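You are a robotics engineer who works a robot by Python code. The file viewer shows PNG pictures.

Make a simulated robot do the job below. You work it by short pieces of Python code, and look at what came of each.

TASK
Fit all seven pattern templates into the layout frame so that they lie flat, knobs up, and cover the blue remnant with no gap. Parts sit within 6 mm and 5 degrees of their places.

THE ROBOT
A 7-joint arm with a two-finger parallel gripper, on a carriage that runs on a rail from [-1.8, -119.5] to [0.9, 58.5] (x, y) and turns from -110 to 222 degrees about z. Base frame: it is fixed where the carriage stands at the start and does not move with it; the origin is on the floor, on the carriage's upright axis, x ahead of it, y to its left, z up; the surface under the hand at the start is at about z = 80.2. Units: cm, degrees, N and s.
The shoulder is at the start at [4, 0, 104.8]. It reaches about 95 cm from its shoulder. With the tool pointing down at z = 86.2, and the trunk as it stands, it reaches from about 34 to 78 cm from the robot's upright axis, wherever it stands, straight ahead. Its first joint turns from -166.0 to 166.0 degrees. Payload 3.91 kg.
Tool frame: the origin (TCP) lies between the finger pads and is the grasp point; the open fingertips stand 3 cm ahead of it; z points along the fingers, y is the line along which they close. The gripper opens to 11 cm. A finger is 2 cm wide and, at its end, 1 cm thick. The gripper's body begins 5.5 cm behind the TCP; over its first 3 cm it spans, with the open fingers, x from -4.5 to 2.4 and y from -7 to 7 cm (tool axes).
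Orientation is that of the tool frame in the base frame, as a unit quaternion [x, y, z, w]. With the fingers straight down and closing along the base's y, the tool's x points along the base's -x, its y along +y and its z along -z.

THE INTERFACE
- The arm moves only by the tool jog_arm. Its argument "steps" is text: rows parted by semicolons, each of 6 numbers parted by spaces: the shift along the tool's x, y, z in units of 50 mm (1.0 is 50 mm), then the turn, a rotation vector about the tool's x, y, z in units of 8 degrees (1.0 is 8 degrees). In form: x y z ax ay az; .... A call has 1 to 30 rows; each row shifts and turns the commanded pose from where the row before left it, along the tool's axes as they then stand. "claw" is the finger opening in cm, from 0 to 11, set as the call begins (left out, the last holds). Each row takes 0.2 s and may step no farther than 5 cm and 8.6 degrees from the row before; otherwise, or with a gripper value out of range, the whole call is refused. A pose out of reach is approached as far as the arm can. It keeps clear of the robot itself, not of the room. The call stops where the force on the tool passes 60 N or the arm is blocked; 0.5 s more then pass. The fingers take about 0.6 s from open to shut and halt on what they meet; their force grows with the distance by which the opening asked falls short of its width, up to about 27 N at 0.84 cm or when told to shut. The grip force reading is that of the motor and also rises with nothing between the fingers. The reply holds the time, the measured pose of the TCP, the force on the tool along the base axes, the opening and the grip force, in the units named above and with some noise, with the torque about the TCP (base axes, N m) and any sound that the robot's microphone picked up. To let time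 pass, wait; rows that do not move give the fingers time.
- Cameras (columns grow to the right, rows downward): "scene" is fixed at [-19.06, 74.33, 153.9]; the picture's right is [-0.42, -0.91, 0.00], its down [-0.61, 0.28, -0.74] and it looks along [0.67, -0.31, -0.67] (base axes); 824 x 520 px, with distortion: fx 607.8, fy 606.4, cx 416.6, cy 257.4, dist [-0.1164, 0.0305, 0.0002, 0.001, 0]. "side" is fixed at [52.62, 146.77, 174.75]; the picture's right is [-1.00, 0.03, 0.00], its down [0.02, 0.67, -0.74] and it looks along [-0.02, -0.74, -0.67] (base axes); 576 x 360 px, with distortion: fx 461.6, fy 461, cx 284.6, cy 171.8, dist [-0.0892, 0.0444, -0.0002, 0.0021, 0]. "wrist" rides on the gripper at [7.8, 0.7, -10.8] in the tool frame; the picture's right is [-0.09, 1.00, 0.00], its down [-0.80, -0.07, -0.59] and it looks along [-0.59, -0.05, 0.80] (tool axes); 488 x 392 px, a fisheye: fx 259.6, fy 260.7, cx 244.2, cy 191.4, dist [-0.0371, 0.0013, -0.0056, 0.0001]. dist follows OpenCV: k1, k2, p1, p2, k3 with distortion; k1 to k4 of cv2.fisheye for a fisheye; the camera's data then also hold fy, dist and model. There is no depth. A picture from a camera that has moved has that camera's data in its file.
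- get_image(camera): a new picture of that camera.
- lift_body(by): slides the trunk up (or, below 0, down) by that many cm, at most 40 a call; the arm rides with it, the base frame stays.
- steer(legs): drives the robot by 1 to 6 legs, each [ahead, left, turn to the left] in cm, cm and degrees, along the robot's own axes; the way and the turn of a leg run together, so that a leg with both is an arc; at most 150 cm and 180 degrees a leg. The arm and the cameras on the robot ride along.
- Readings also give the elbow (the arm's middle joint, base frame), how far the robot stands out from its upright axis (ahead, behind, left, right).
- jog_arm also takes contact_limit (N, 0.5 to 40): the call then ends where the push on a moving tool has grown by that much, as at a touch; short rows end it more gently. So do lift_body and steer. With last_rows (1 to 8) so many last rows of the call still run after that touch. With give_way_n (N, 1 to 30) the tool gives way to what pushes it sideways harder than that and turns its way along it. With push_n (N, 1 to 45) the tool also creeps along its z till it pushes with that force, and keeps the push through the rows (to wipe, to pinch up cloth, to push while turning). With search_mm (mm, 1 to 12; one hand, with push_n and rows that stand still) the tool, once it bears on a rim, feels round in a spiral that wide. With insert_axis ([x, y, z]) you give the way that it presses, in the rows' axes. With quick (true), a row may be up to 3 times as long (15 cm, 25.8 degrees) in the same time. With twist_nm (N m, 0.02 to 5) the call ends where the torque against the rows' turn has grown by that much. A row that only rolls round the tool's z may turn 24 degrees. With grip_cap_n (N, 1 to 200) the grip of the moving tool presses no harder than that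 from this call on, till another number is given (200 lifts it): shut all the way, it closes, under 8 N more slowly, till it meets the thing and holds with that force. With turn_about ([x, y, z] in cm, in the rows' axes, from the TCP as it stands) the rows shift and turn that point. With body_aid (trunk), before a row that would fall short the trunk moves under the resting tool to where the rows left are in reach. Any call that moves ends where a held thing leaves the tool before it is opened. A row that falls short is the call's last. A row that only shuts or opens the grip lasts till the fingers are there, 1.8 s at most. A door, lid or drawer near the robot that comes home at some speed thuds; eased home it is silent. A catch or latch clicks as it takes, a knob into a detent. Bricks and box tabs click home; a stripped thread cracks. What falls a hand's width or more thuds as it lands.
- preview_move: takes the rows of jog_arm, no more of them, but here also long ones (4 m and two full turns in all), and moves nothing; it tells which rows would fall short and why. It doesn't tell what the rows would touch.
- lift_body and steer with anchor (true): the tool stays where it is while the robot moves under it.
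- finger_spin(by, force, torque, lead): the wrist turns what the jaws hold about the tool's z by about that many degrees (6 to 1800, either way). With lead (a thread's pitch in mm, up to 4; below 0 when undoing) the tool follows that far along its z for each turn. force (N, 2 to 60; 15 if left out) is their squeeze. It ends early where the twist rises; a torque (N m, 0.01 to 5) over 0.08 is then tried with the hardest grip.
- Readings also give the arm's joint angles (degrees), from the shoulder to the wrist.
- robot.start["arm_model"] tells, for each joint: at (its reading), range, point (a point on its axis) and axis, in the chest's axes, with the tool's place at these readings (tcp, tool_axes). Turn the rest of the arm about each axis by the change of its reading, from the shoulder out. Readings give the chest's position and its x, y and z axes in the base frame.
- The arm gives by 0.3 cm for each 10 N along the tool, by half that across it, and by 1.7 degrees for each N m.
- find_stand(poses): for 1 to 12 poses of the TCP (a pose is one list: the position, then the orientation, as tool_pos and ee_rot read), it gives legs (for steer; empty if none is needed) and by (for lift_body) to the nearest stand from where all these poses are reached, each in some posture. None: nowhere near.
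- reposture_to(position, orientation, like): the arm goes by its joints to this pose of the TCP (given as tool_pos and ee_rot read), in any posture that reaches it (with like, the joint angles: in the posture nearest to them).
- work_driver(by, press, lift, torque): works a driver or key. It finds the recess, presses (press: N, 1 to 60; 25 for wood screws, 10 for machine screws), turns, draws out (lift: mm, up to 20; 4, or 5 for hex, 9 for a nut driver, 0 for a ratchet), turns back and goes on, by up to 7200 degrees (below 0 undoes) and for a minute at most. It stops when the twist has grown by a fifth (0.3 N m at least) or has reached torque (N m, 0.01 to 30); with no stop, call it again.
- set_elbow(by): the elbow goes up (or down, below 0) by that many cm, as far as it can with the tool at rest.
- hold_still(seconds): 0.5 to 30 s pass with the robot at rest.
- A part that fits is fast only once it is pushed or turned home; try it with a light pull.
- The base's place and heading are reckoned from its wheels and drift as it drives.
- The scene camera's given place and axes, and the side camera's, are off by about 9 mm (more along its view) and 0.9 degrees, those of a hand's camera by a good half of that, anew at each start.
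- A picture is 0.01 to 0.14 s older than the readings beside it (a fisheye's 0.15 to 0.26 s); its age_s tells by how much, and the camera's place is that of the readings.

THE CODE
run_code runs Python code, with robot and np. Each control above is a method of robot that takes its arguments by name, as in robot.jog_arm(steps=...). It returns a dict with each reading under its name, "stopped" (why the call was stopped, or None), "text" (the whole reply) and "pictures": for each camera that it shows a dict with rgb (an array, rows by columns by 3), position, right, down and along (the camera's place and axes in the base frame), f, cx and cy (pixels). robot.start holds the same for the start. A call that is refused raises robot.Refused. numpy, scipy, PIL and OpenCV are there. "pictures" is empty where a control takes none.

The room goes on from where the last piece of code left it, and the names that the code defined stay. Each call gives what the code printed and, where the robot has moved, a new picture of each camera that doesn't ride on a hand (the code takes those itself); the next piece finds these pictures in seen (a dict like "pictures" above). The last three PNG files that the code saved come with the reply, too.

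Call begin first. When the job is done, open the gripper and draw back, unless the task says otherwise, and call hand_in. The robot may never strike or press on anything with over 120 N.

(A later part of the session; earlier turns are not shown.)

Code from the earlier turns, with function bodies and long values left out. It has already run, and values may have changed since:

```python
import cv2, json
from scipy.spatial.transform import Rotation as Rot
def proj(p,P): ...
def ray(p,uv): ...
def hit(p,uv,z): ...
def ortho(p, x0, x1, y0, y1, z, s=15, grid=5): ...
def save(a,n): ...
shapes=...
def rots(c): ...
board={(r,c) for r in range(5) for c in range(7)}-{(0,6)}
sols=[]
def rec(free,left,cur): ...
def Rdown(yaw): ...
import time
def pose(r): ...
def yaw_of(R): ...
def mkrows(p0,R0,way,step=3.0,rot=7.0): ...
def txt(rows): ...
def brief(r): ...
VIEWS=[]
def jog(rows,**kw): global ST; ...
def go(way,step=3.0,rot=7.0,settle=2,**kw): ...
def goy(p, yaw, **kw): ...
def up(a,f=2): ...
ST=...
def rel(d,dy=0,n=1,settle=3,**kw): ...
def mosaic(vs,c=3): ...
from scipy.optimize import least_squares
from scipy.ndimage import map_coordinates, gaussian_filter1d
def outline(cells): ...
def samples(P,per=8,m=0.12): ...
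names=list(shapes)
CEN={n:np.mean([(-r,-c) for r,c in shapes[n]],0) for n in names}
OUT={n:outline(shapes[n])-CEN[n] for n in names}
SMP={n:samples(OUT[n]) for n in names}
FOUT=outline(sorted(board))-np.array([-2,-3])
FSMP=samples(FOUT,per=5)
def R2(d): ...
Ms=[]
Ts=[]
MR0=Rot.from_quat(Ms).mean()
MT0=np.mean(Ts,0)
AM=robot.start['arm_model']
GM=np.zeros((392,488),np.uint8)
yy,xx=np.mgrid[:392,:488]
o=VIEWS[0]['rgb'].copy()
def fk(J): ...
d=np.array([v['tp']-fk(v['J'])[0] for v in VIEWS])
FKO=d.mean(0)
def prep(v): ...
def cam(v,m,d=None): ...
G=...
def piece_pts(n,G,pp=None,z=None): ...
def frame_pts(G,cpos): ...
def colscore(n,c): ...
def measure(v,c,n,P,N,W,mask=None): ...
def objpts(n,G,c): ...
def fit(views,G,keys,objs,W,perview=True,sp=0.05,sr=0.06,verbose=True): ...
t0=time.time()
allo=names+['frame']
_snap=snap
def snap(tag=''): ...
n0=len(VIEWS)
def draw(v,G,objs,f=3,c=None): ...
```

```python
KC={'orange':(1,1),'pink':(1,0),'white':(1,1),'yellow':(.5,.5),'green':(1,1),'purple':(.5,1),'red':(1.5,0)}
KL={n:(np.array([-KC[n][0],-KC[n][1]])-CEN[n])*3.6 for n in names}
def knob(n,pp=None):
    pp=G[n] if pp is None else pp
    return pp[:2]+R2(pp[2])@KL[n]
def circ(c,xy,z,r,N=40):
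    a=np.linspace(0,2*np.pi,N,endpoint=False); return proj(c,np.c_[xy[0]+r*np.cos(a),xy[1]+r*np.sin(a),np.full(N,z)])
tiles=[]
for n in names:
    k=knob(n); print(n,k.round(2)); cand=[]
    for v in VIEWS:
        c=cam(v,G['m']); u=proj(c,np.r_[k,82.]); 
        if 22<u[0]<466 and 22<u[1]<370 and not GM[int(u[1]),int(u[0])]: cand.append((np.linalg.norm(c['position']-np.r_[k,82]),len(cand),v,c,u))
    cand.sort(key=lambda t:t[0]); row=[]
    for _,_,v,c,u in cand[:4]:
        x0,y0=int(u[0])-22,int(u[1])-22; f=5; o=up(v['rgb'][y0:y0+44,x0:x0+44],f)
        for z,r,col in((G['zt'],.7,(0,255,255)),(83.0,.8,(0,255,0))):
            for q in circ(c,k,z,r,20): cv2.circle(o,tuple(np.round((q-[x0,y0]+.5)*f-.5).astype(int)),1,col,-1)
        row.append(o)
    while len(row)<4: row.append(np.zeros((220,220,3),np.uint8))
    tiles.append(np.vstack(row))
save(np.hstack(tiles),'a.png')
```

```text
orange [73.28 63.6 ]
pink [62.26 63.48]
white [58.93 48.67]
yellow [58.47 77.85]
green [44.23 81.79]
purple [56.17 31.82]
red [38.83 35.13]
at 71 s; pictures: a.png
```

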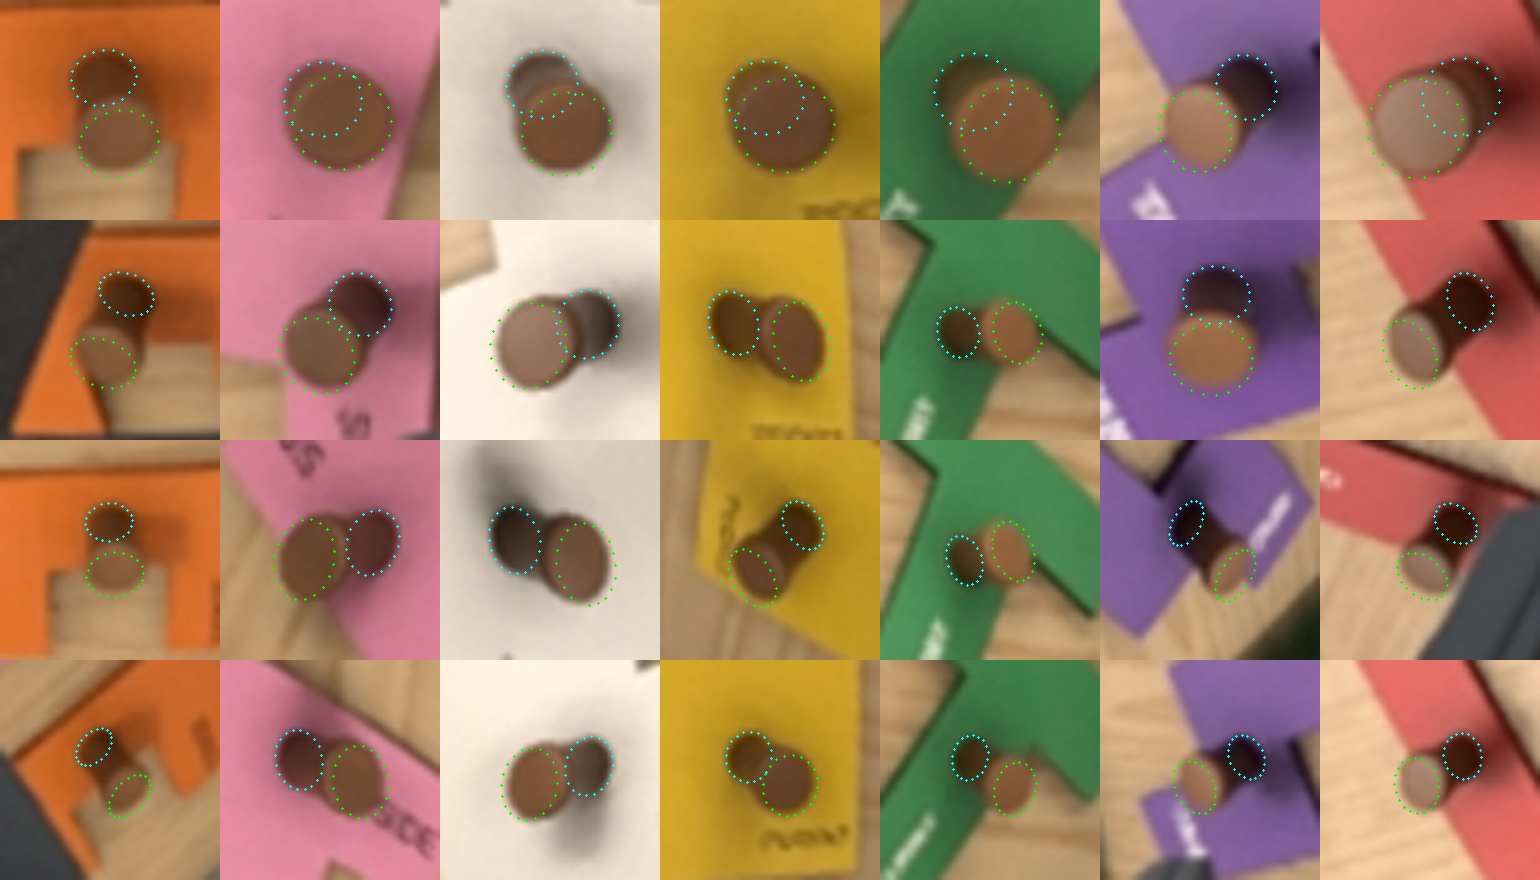

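```python
SOL=sols[0]
def target(n,G=G):
    k,cs=SOL[n]; loc=np.mean([(-(r-2),-(c-3)) for r,c in cs],0)*3.6
    return np.r_[G['frame'][:2]+R2(G['frame'][2])@loc,G['frame'][2]+90*k]
for n in names: print(n,target(n).round(2),knob(n,target(n)).round(2))
def est(r=None):
    r=ST if r is None else r
    p,R=pose(r); pf,Rf=fk(r['joint angles']); return (p+pf)/2,Rot.from_quat([R.as_quat(),Rf.as_quat()]).mean()
def go(way,step=3.0,rot=7.0,settle=2,cur=None,**kw):
    p0,R0=est() if cur is None else cur
    return jog(mkrows(p0,R0,way,step,rot)+[[0]*6]*settle,**kw)
def fmask(w):
    c=cam(dict(VIEWS[0],P=np.zeros(3),R=Rot.identity()),G['m'],np.zeros(6)); M=np.zeros((392,488),np.uint8)
    for s in(1,-1):
        for z0,z1,t0,t1 in((3.1,0.8,1.1,1.6),(0.8,-6,2.0,2.4)):
            pts_=[[x,s*y,z] for x in(-1.15,1.15) for z,t in((z0,t0),(z1,t1)) for y in(w/2-.1,w/2+t)]
            cv2.fillConvexPoly(M,cv2.convexHull(np.round(proj(c,np.array(pts_))).astype(np.int32)),1)
    cv2.fillPoly(M,[np.array([[0,392],[40,330],[66,265],[76,232],[152,235],[355,222],[428,214],[440,260],[488,392]])],1)
    M=cv2.dilate(M,np.ones((3,3),np.uint8)); M[np.hypot(xx-244,yy-191)>250]=1
    return M
def snap(tag=''):
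    v=_snap(tag); prep(v); v['mask']=fmask(v['gw']); return v
def locate(v,objs,W=(5,2.5),verbose=False):
    H=dict(G); H['dummy']=0.
    for w in W: obs,rs=fit([v],H,['dummy'],objs,w,sp=0.08,sr=0.08,verbose=verbose)
    return v['P']+v['d'][:3],Rot.from_rotvec(np.radians(v['d'][3:]))*v['R']
def tl(R): z=R.apply([0,0,1]); return np.round(np.degrees(z[:2]),2)
k=knob('purple')
goy((k[0],k[1],94),-40,claw=4.5); goy((k[0],k[1],88),-40)
v=snap('hover'); P,R=locate(v,allo,verbose=True); print(brief(ST),P.round(2),v['d'].round(2),k)
o=draw(v,G,allo); o[up(v['mask']*255,3)>128]//=2; save(o,'a.png')
```

```text
orange [34.41 60.45 89.12] [34.39 59.01]
pink [ 33.07  66.96 269.12] [34.5  66.21]
white [ 33.25  51.83 179.12] [34.28 51.82]
yellow [39.93 67.93 -0.88] [39.93 67.93]
green [41.57 57.46 89.12] [41.59 58.9 ]
purple [41.45 49.9  89.12] [41.45 49.9 ]
red [45.27 64.25 89.12] [45.27 64.25]
n 119 med 0.229 rms 0.317
n 119 med 0.234 rms 0.313
pos [56.32 31.75 88.01] yaw -40.1 tilt(0.25,0.03) F [0.5, 0.1, 0.0] w 4.47 gf 0.1 stop None J [-7.1, 39.7, -24.9, 100.9, 22.7, 44.3, 10.2] [56.32 31.87 88.  ] [-0.04  0.07 -0.01 -0.03  0.02  0.05] [56.16909126 31.82401194]
at 75 s; pictures: scene, side, a.png
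```

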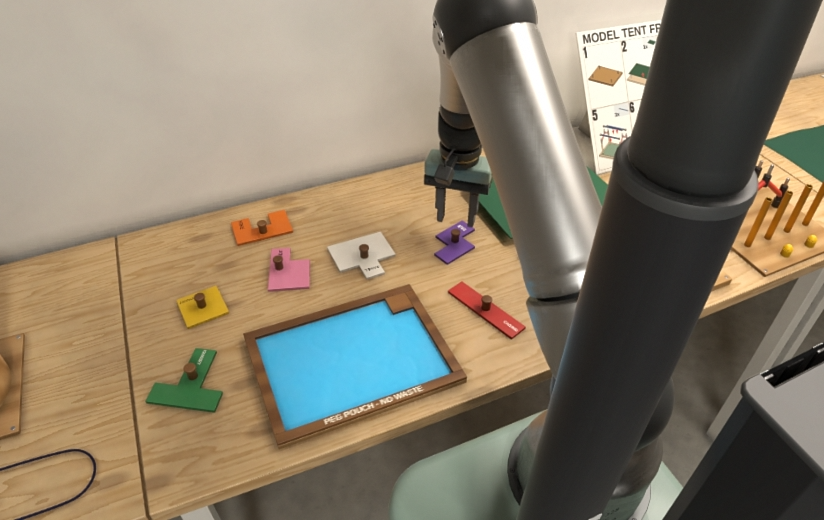

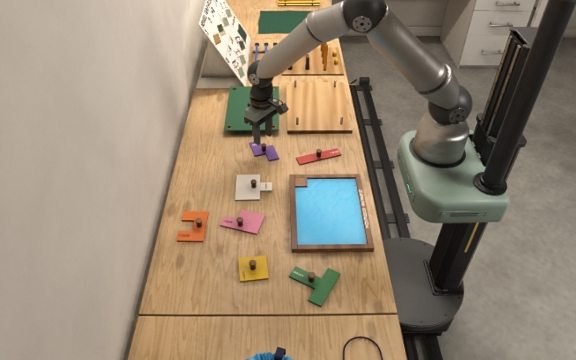

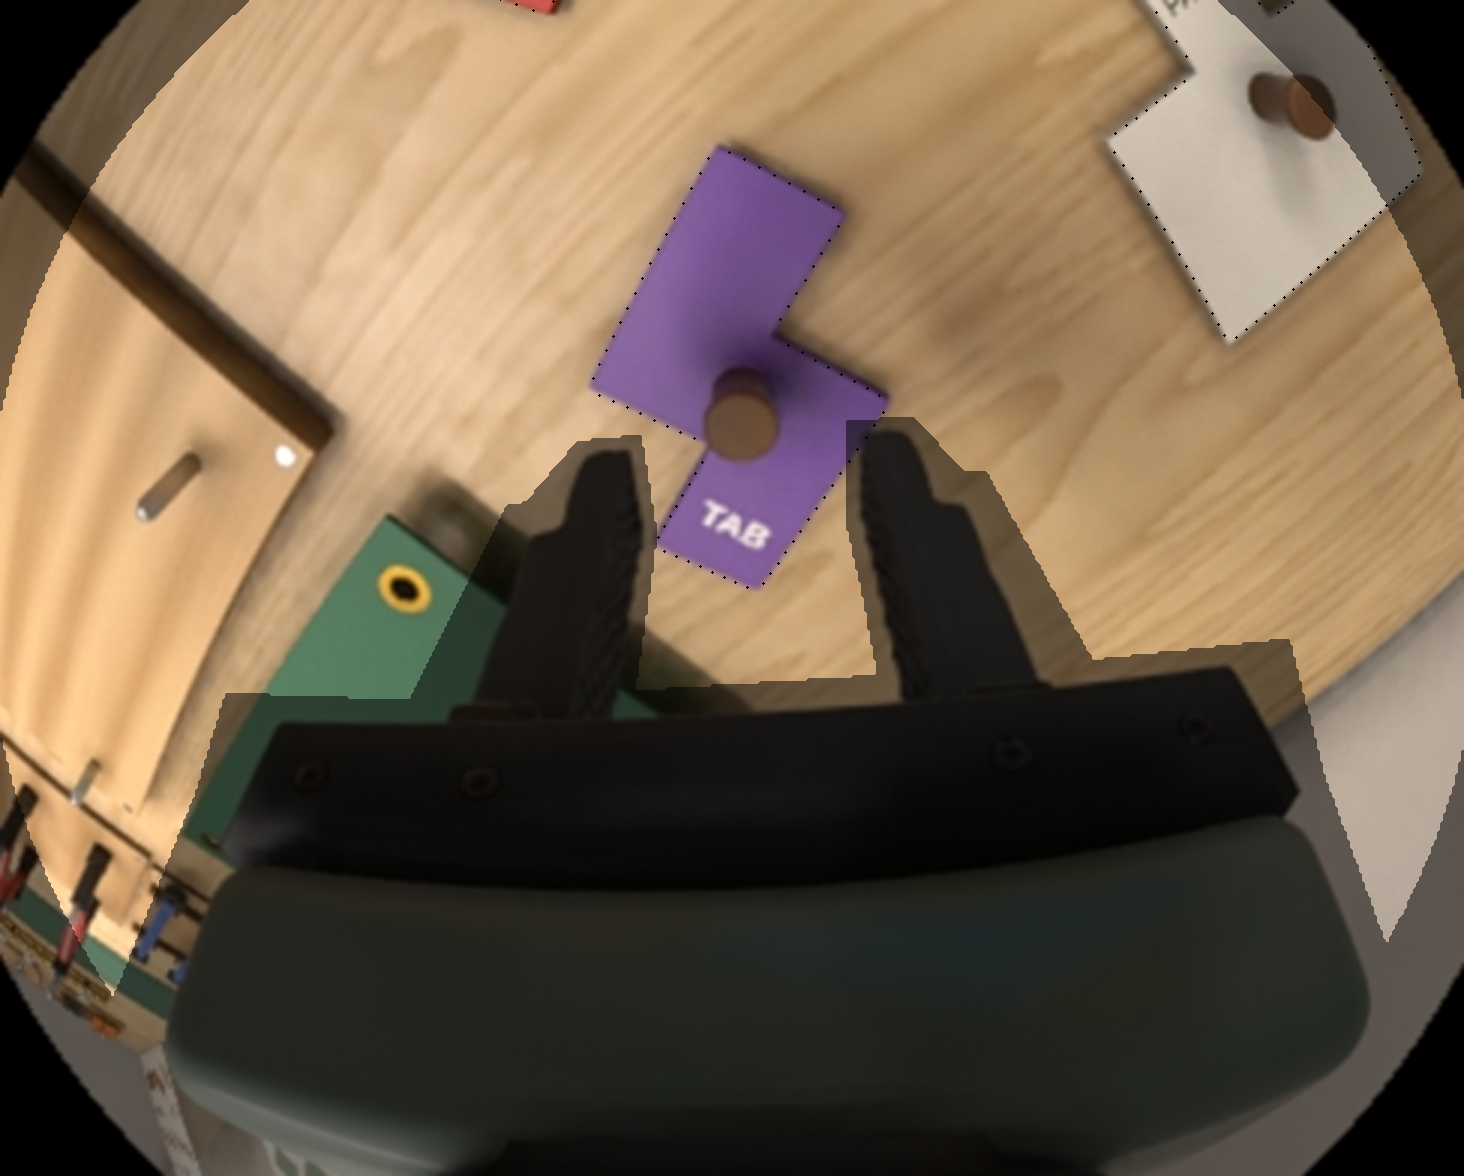

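```python
ontable=list(names); placed=[]
def statics(ex=None): return [n for n in ontable if n!=ex]+['frame']
def servo(p,yaw,objs,tol=0.07,it=4,tag='',**kw):
    p=np.array(p,float)
    for i in range(it+1):
        v=snap(tag); P,R=locate(v,objs,W=(4,))
        e=p-P; er=np.degrees((Rdown(yaw)*R.inv()).as_rotvec())
        print(' servo err',e.round(2),er.round(2),'d',v['d'][:3].round(2))
        if (np.abs(e[:2]).max()<tol and abs(e[2])<.15 and np.abs(er).max()<.35) or i==it: break
        go([(p,Rdown(yaw))],cur=(P,R),**kw)
        if ST['stopped']: break
    return v,P,R
k=knob('purple')
go([((k[0],k[1],84.6),Rdown(-40))],step=1,contact_limit=6); print(brief(ST))
v,P,R=servo((k[0],k[1],84.1),-40,statics(),contact_limit=6)
save(draw(v,G,statics(),2),'a.png')
if not ST['stopped']:
    jog([[0]*6]*3,claw=2.2); jog([[0]*6]*6,claw=0); print(brief(ST))
    v=snap('grip'); print(ST['mean force']); save(draw(v,G,statics(),2),'b.png')
```

```text
pos [55.84 31.6  84.59] yaw -40.0 tilt(0.00,0.00) F [-0.1, -0.1, -0.2] w 4.47 gf 0.1 stop None J [-5.6, 42.6, -23.0, 102.0, 24.3, 40.2, 8.6]
 servo err [ 0.28  0.11 -0.5 ] [ 0.01  0.07 -0.04] d [ 0.05  0.04 -0.02]
 servo err [-0.11  0.01  0.05] [ 0.02  0.04 -0.07] d [ 0.06  0.03 -0.01]
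 servo err [-0.02 -0.04  0.05] [ 0.01  0.06 -0.07] d [ 0.03 -0.01 -0.03]
pos [56.14 31.86 84.1 ] yaw -39.9 tilt(0.11,-0.04) F [0.3, -0.5, 0.2] w 1.61 gf 26.8 stop None J [-5.6, 43.3, -22.7, 101.7, 24.5, 39.8, 8.7]
[0.15, 0.04, 0.1]
at 83 s; pictures: scene, side, a.png, b.png
```

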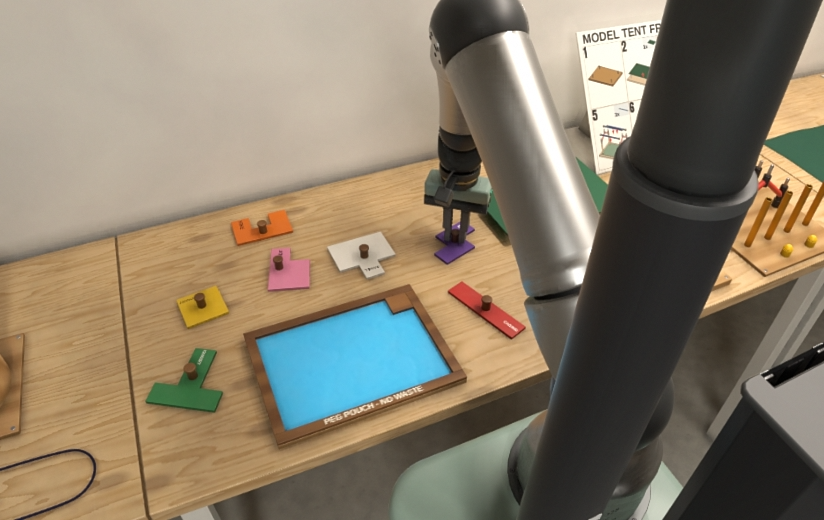

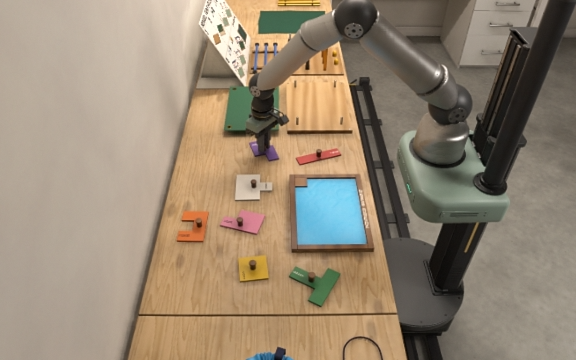

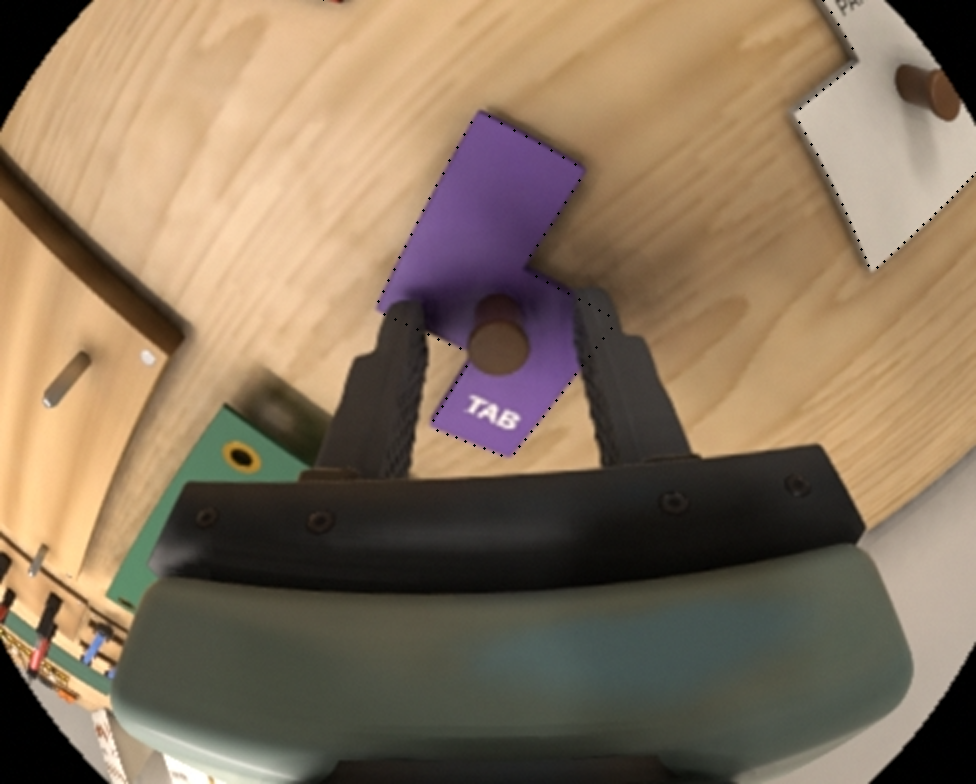

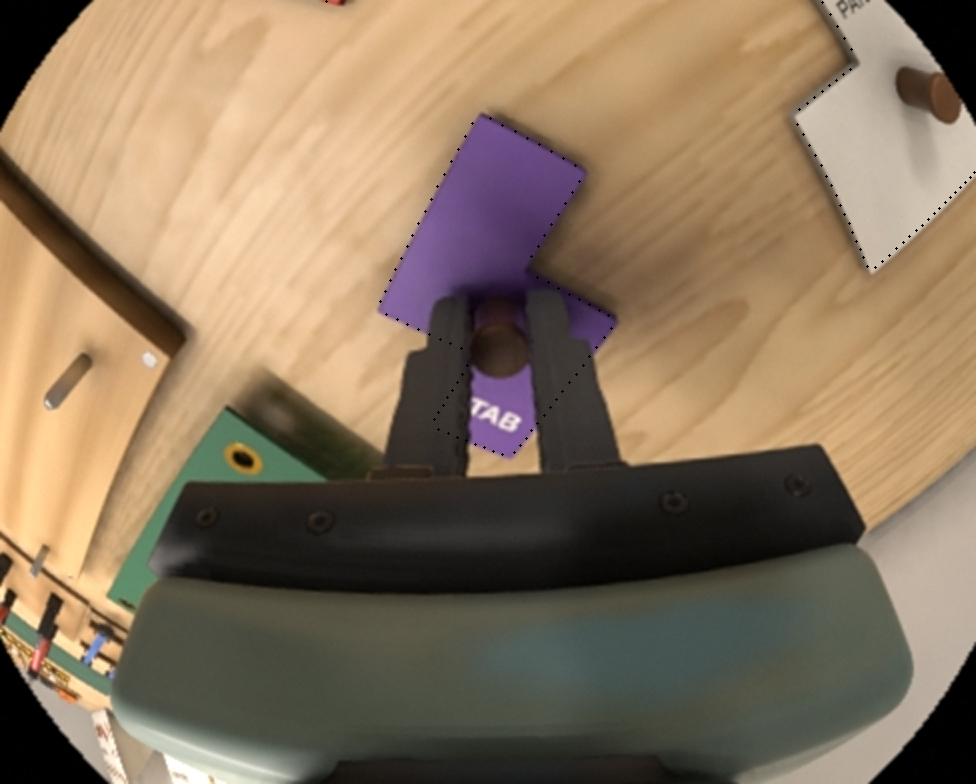

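```python
def inhand_init(n,P,R):
    return R.inv().apply(np.r_[G[n][:2],G['zt']]-P), R.inv()*Rot.from_euler('z',G[n][2],degrees=True)
def held_pts(n,T,Q):
    p,ns,ids=SMP[n]; L=np.c_[p*G['C']-ns*G['g'],np.zeros(len(p))]
    return Q.apply(L)+T,Q.apply(np.c_[ns,np.zeros(len(p))])
def inhand(v,n,H,W=(5,2.5),sz=0.05,st=0.7):
    T,Q=H
    c=cam(dict(v,P=np.zeros(3),R=Rot.identity()),G['m'],np.zeros(6))
    x=np.zeros(6)
    f=lambda x:(T+x[:3],Rot.from_rotvec(np.radians(x[3:]))*Q)
    for w in W:
        P,N=held_pts(n,*f(x)); idx,me,nn=measure(v,c,n,P,N,w,v['mask'])
        def res(x,raw=False):
            r=((proj(c,held_pts(n,*f(x))[0][idx])-me)*nn).sum(1)
            if raw: return r
            return np.r_[np.sign(r)*np.sqrt(2*(np.sqrt(1+(r/.3)**2)-1))*.3,x/np.array([1,1,sz,st,st,10])]
        x=least_squares(res,x).x
    r=res(x,True); print('  inhand n',len(idx),'med',np.median(abs(r)).round(2),'change',x.round(2))
    return f(x)
def world(H,P,R):
    T,Q=H; p=P+R.apply(T); Rw=R*Q; m=Rw.as_matrix()
    return p,np.degrees(np.arctan2(m[1,0],m[0,0])),np.degrees(m[:2,2])
def drawheld(v,n,H,objs,f=3):
    o=draw(v,G,objs,f); c=cam(dict(v,P=np.zeros(3),R=Rot.identity()),G['m'],np.zeros(6))
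    for q in proj(c,held_pts(n,*H)[0]): cv2.circle(o,tuple(np.round((q+.5)*f-.5).astype(int)),1,(255,255,255),-1)
    return o
def wrap(a): return (a+180)%360-180
def tool_for(H,tg,z):
    # upright tool pose that brings the held piece's origin to tg and its top face to z
    _,th,_=world(H,np.zeros(3),Rdown(0)); yaw=wrap(tg[2]-th)
    return np.r_[tg[:2],z]-Rdown(yaw).apply(H[0]),yaw
cur='purple'
P,R=locate(v,statics()); H=inhand(v,cur,inhand_init(cur,P,R)); print(H[0])
ontable.remove(cur)
goy((P[0],P[1],90),-40,step=1.5); v=snap('lift'); H=inhand(v,cur,H); print(brief(ST))
p,yaw=tool_for(H,target(cur),83.0); print(p,yaw)
goy((p[0],p[1],90),yaw); goy(p,yaw,step=1.5)
v=snap('over'); P,R=locate(v,statics(),verbose=True); H=inhand(v,cur,H); print(world(H,P,R),target(cur),v['d'].round(2))
save(drawheld(v,cur,H,statics()),'a.png')
```

```text
inhand n 40 med 0.09 change [-0.    0.01  0.01 -0.09  0.   -0.27]
[-1.01203424e-01  1.68423671e-03  3.53812287e+00]
  inhand n 40 med 0.31 change [ 0.1   0.04  0.05 -0.04  0.42 -0.45]
pos [56.31 32.03 89.96] yaw -40.2 tilt(-0.11,0.04) F [0.4, 1.2, 0.2] w 1.61 gf 27.1 stop None J [-7.6, 37.7, -25.4, 100.6, 21.3, 46.6, 11.7]
[41.47283649 49.86862371 86.58991357] 31.885086760882132
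n 129 med 0.104 rms 0.536
n 130 med 0.102 rms 0.25
  inhand n 41 med 0.34 change [-0.03 -0.02  0.05  0.07  0.27 -0.39]
(array([41.63306147, 50.03862749, 82.80680862]), np.float64(89.4181968895859), array([0.88207611, 0.42042227])) [41.45282803 49.90496531 89.12183533] [ 0.   -0.09 -0.   -0.   -0.01 -0.03]
at 89 s; pictures: scene, side, a.png
```

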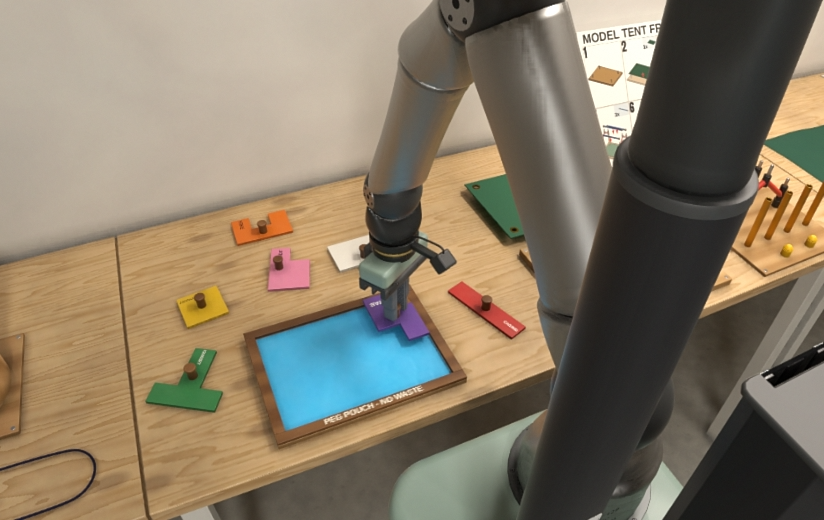

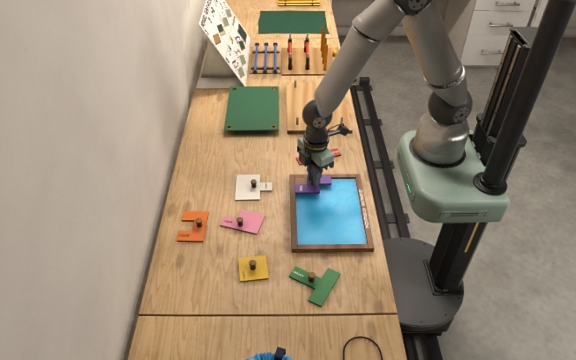

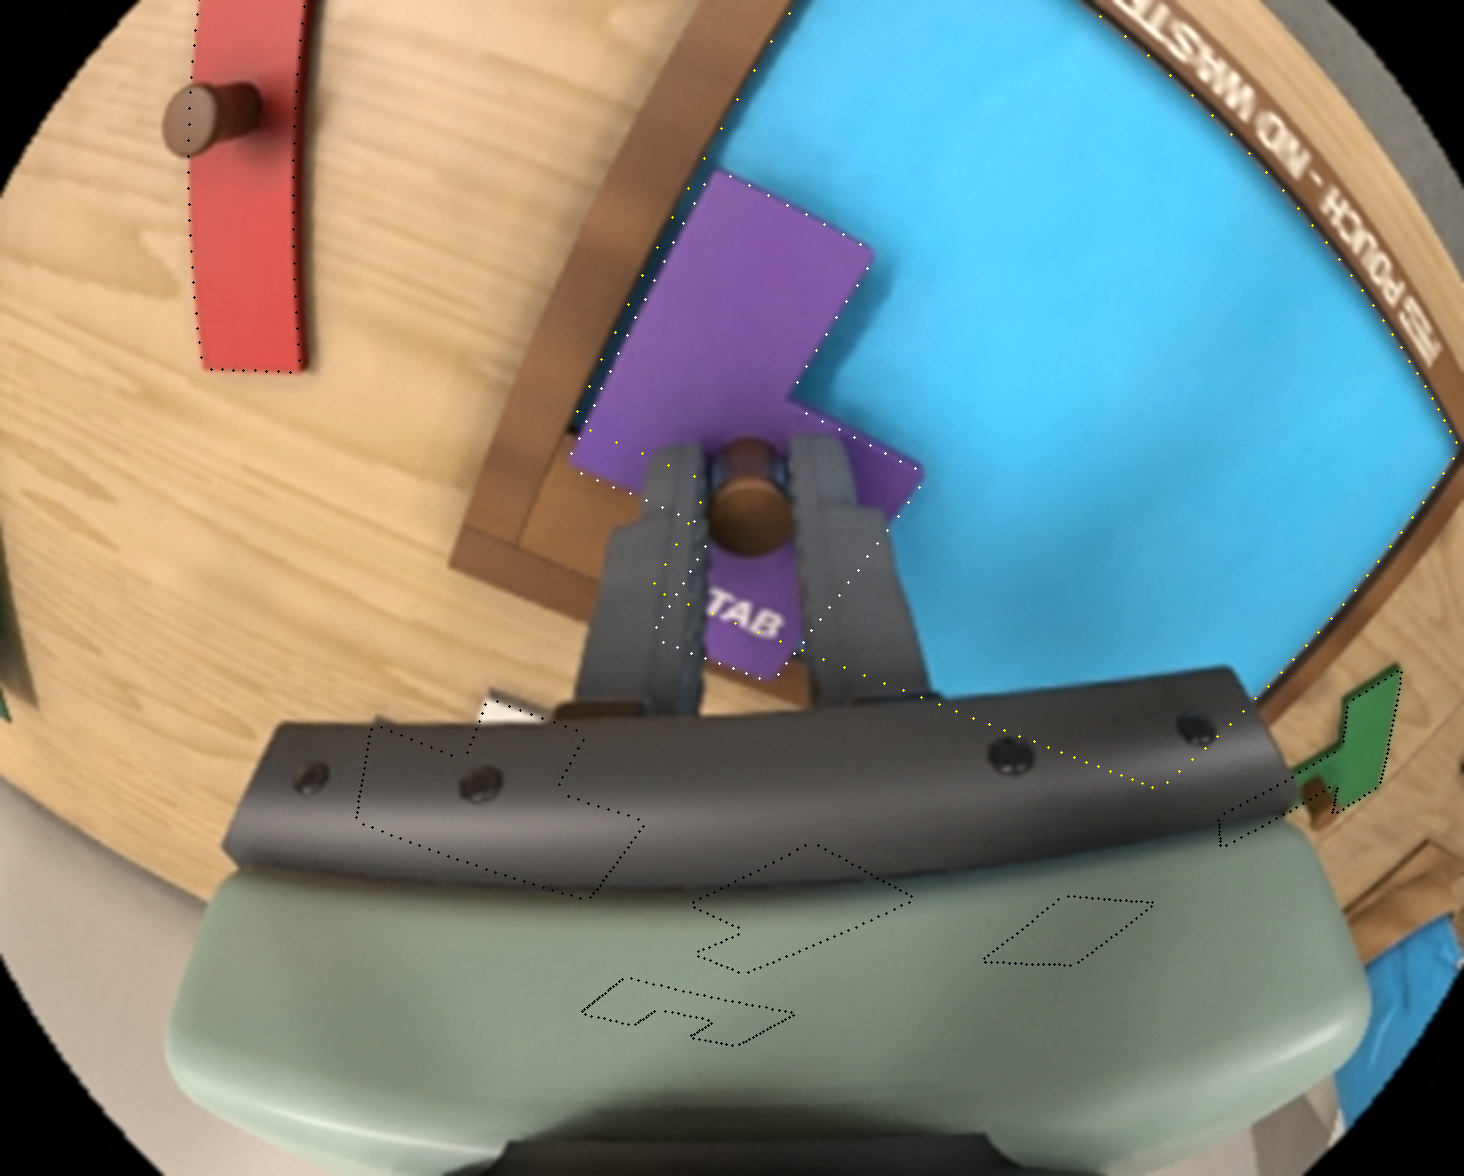

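```python
vg=[u for u in VIEWS if u['tag']=='grip'][-1]; vl=[u for u in VIEWS if u['tag']=='lift'][-1]
Pg,Rg=locate(vg,statics()+['purple']); H0=inhand_init(cur,Pg,Rg)
for u in (vg,vl,v):
    Hh=inhand(u,cur,H0,sz=1,st=10)
    print(Hh[0].round(2),'cap',(Hh[0]+Hh[1].apply(np.r_[KL[cur],2.15])).round(2))
save(np.hstack([up(u['rgb'][40:240,180:320],4) for u in (vg,vl,v)]),'a.png')
```

```text
inhand n 40 med 0.1 change [-0.01  0.01  0.04 -0.46 -0.17 -0.3 ]
[-0.11  0.    3.57] cap [-0.11 -0.01  1.42]
  inhand n 39 med 0.08 change [ 0.01  0.01  0.26 -1.5   0.14 -0.65]
[-0.09  0.    3.79] cap [-0.1  -0.05  1.64]
  inhand n 42 med 0.14 change [ 0.02  0.02  0.32  0.03 -0.28 -0.79]
[-0.08  0.01  3.84] cap [-0.08  0.01  1.69]
at 89 s; pictures: a.png
```

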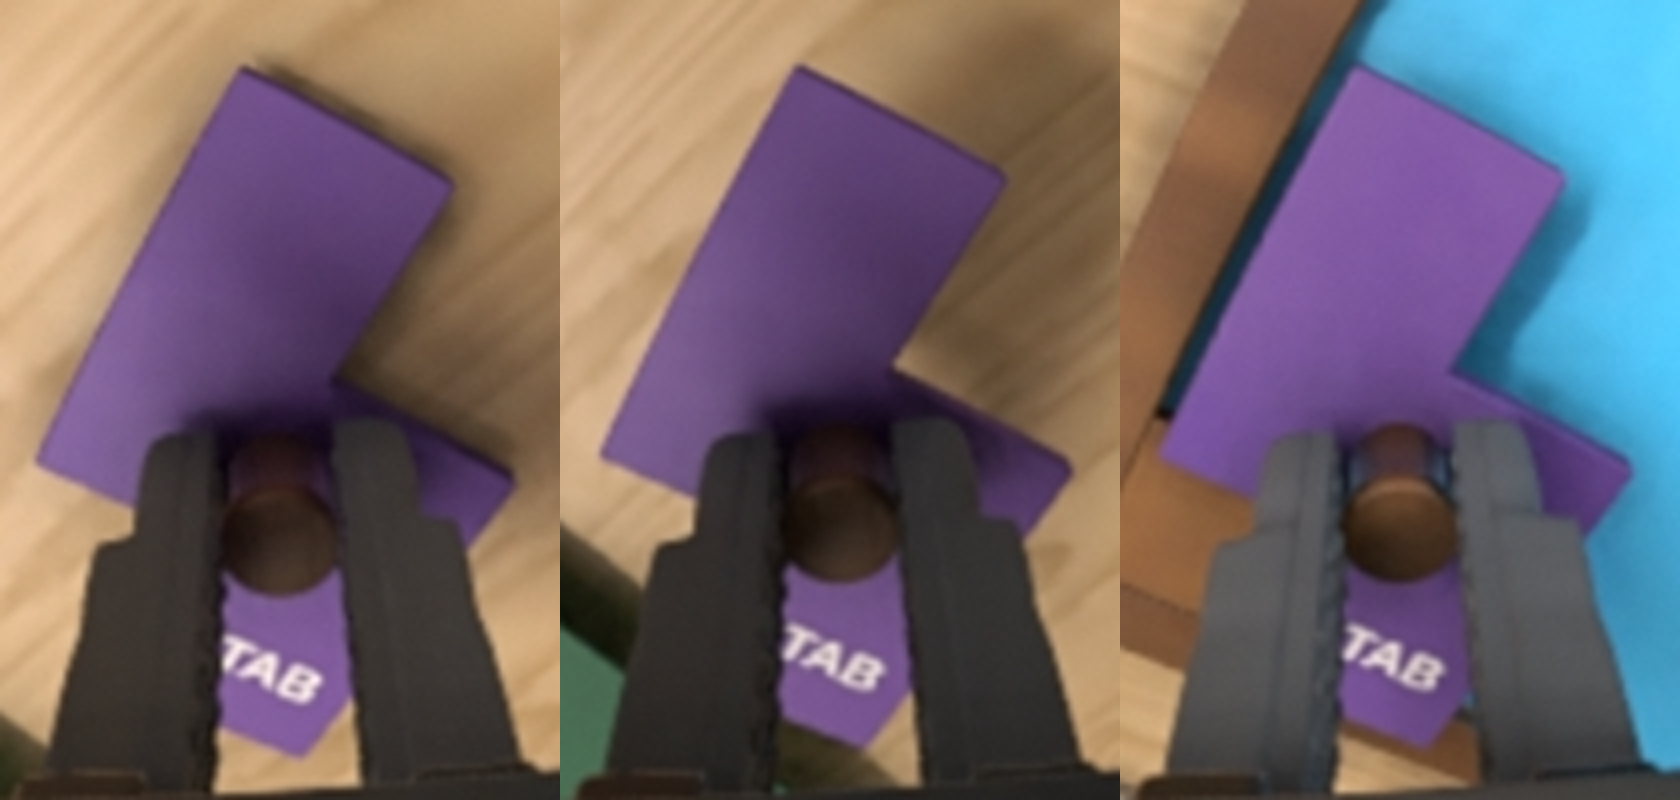

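```python
def measure_held(tag='held',quiet=False):
    global H
    v=snap(tag); P,R=locate(v,statics(),W=(4,2.5)); H=inhand(v,cur,H,sz=0.2,st=0.5)
    return v,P,R
def align(tg,z,tol=0.045,atol=0.35,it=6,gain=0.85,first=None,**kw):
    for i in range(it+1):
        v,P,R=measure_held() if (first is None or i>0) else first
        pw,th,ti=world(H,P,R); e=np.r_[tg[:2],z]-pw; et=wrap(tg[2]-th)
        print(' align err',e.round(2),'ang %.2f'%et,'tilt',ti.round(1),'F',ST['mean force'],'Hz %.2f'%H[0][2])
        if (np.abs(e[:2]).max()<tol and abs(et)<atol and abs(e[2])<.2) or i==it: break
        p,yaw=tool_for(H,tg,z)
        g=gain if np.linalg.norm(p-P)<0.5 else 1
        go([(P+(p-P)*g,Rdown(yaw))],cur=(P,R),step=0.6,**kw)
        if ST['stopped']: break
    return v,P,R
H=inhand(v,cur,H0,sz=0.3,st=0.5)
tg=target(cur)
v,P,R=align(tg,82.05,contact_limit=4)
save(drawheld(v,cur,H,statics()),'a.png')
```

```text
inhand n 42 med 0.16 change [ 0.02  0.02  0.29  0.01 -0.05 -0.82]
  inhand n 43 med 0.17 change [-0.01 -0.    0.02 -0.02 -0.06  0.01]
 align err [-0.23 -0.14 -0.56] ang 0.01 tilt [0.2 0. ] F [-0.08, -0.38, 0.04] Hz 3.83
  inhand n 43 med 0.16 change [-0.   -0.    0.01 -0.02 -0.02 -0.06]
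 align err [-0.04  0.03 -0.01] ang -0.02 tilt [-0.3  0.2] F [-0.04, 0.11, -0.24] Hz 3.84
at 91 s; pictures: scene, side, a.png
```

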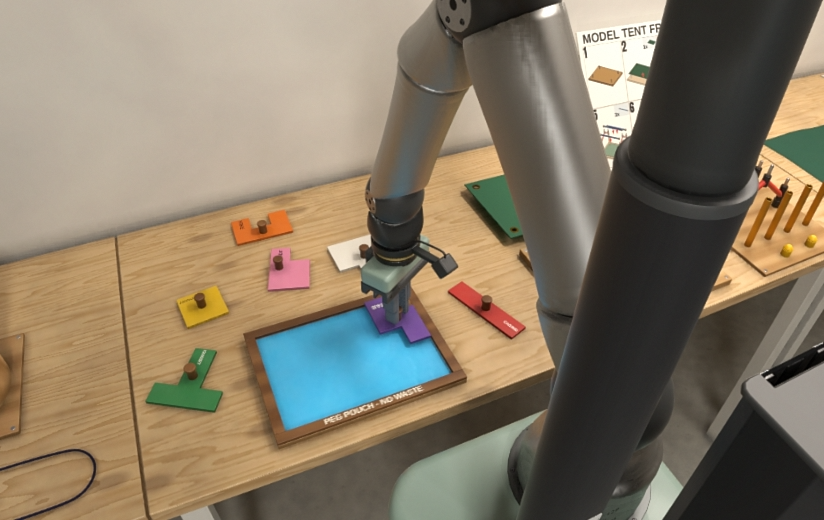

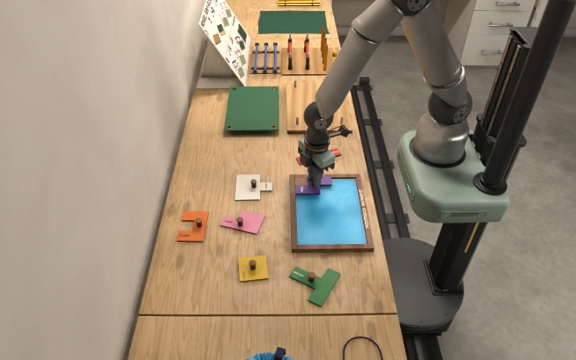

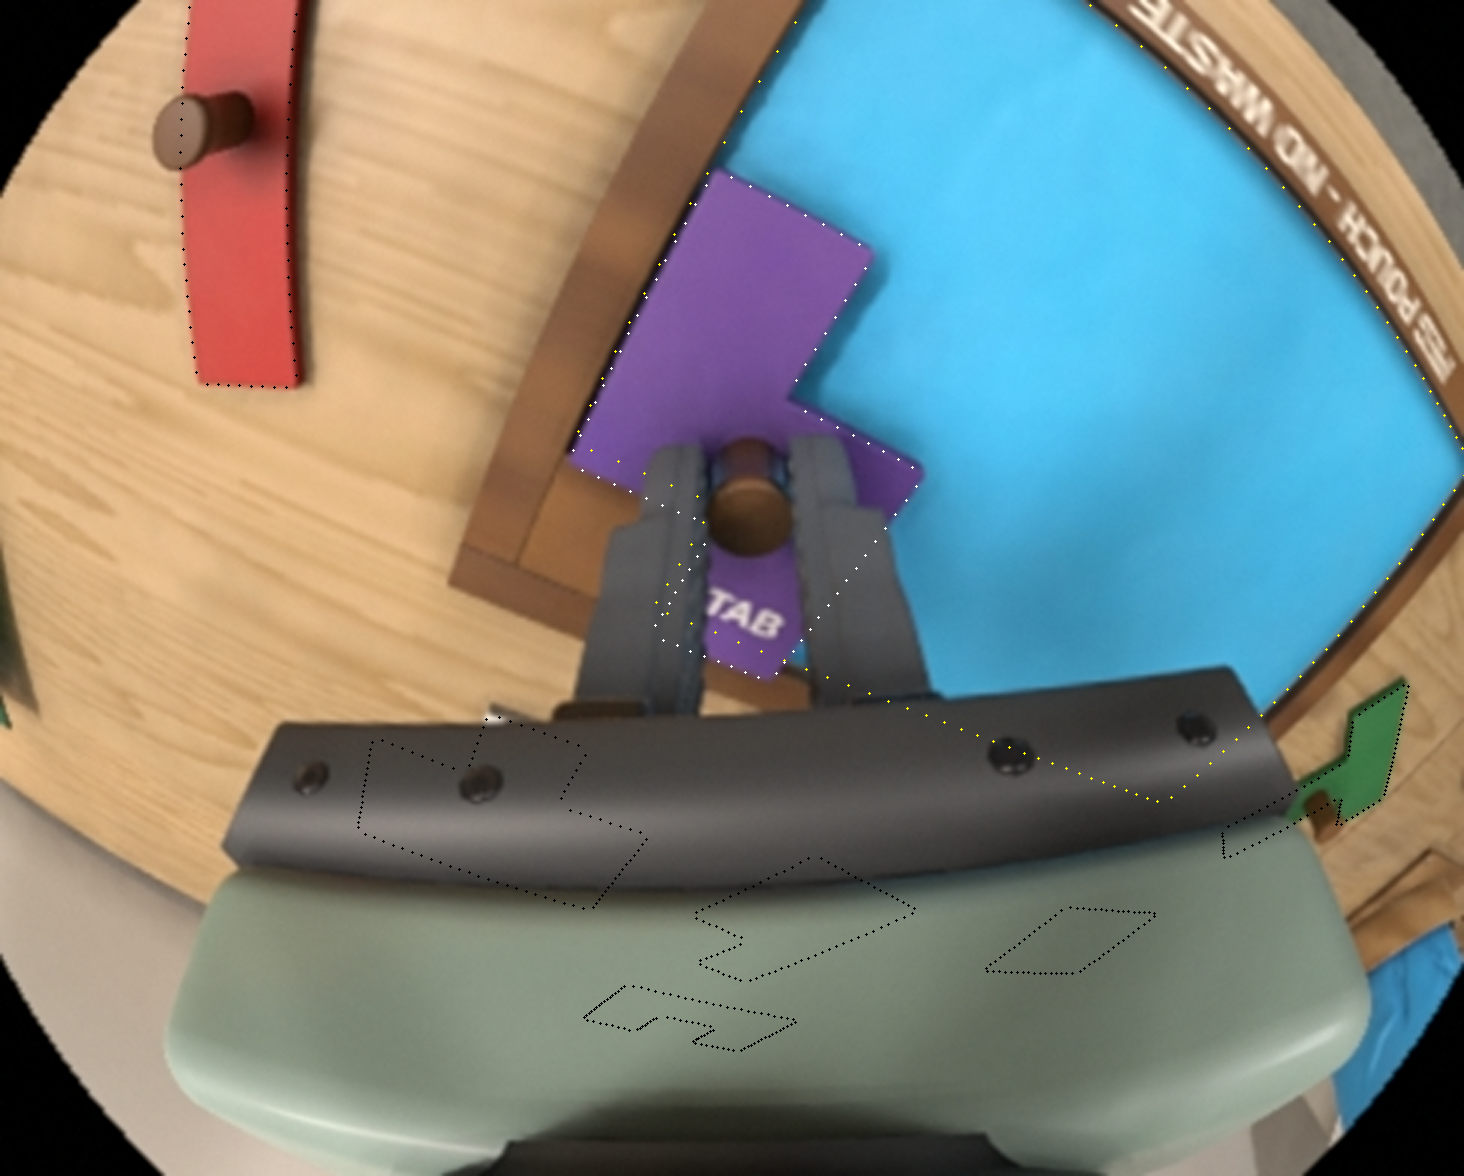

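```python
def lower(tg,zs,first,lim=3):
    v,P,R=first
    for z in zs:
        p,yaw=tool_for(H,tg,z)
        p[:2]=P[:2]+0.7*(p[:2]-P[:2])
        go([(p,Rdown(yaw))],cur=(P,R),step=0.15,contact_limit=lim); s=ST['stopped']
        v,P,R=measure_held(); pw,th,ti=world(H,P,R)
        print(' z aim',z,'piece z %.2f'%pw[2],'err',(tg[:2]-pw[:2]).round(2),'ang %.2f'%wrap(tg[2]-th),'tilt',ti.round(1),'F',ST['mean force'],'M',ST['moment'],'Hz %.2f'%H[0][2])
        if s or ST['mean force'][2]>1.5: break
    return v,P,R
v,P,R=lower(tg,[81.75,81.45,81.2,81.0],(v,P,R))
save(drawheld(v,cur,H,statics()),'a.png')
```

```text
inhand n 43 med 0.14 change [-0.01 -0.01  0.03 -0.02 -0.05  0.12]
 z aim 81.75 piece z 81.68 err [ 0.02 -0.02] ang 0.08 tilt [-0.1 -0.5] F [0.1, -0.04, -0.41] M [0.03, -0.03, -0.02] Hz 3.87
  inhand n 40 med 0.12 change [-0.01  0.   -0.02 -0.    0.06  0.04]
 z aim 81.45 piece z 81.49 err [ 0.1  -0.05] ang 0.15 tilt [ 0.2 -0. ] F [-0.15, -0.55, -0.31] M [0.0, 0.02, 0.03] Hz 3.85
STOP stopped in row 2: the force on the tool changed by as much as was asked; the commanded pose now lies on the row's line, as far along as the tool got
  inhand n 40 med 0.15 change [ 0.   -0.   -0.01 -0.05  0.09 -0.05]
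 z aim 81.2 piece z 81.47 err [ 0.01 -0.02] ang -0.07 tilt [0.1 0.1] F [0.01, -0.04, 0.3] M [-0.01, 0.03, -0.03] Hz 3.85
at 96 s; pictures: scene, side, a.png
```

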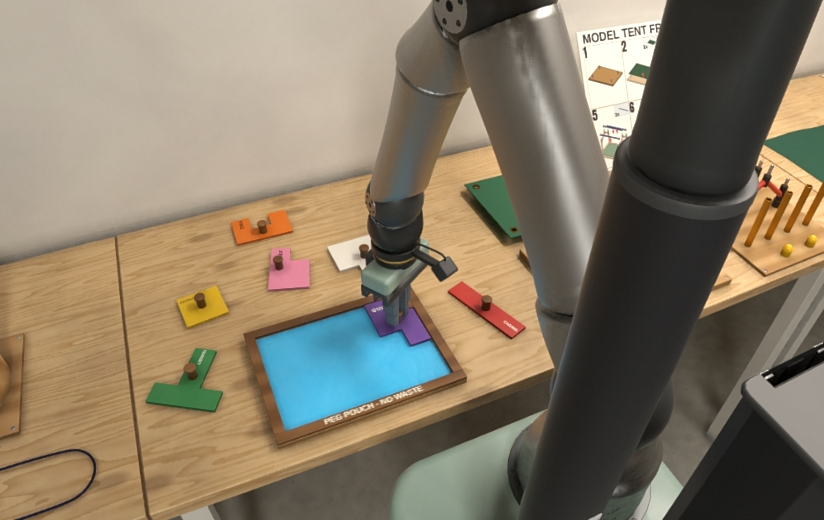

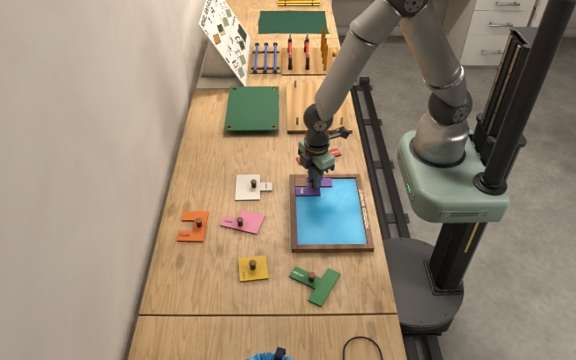

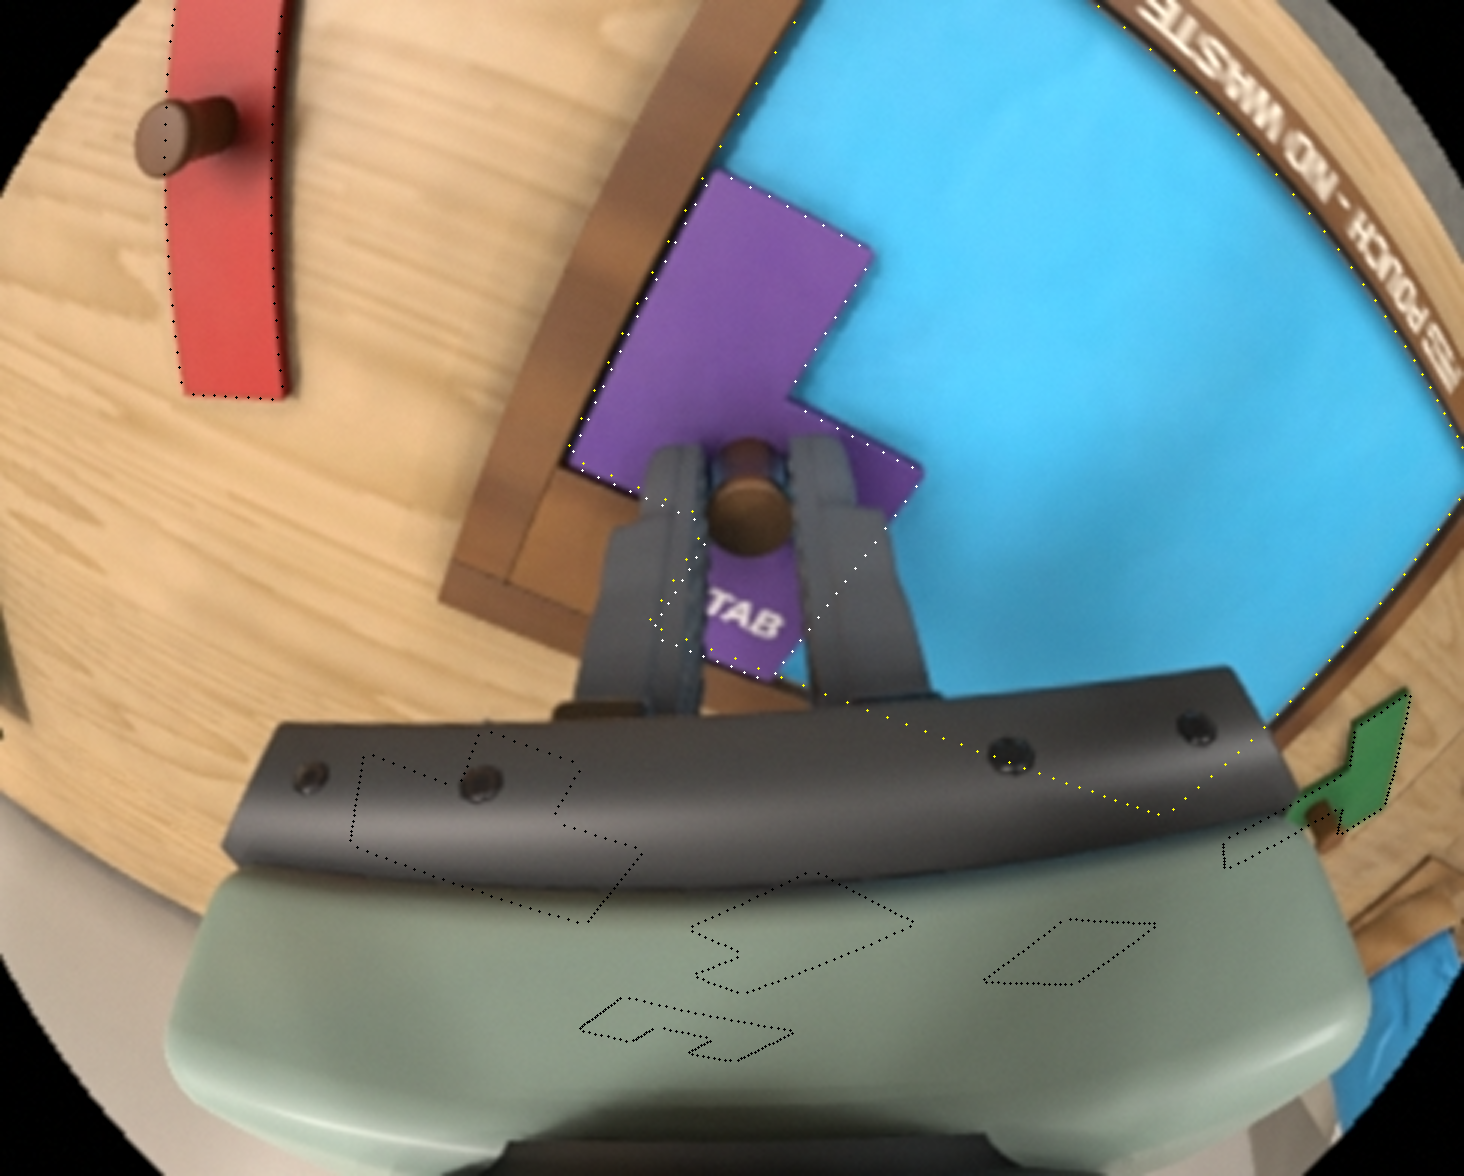

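```python
v,P,R=lower(tg,[81.25,81.1],(v,P,R),lim=8)
save(drawheld(v,cur,H,statics()),'a.png')
```

```text
inhand n 41 med 0.12 change [ 0.    0.    0.01 -0.01  0.08 -0.04]
 z aim 81.25 piece z 81.44 err [0.02 0.03] ang -0.11 tilt [0.1 0. ] F [-0.18, 1.76, 5.43] M [0.03, -0.02, 0.0] Hz 3.86
at 97 s; pictures: scene, side, a.png
```

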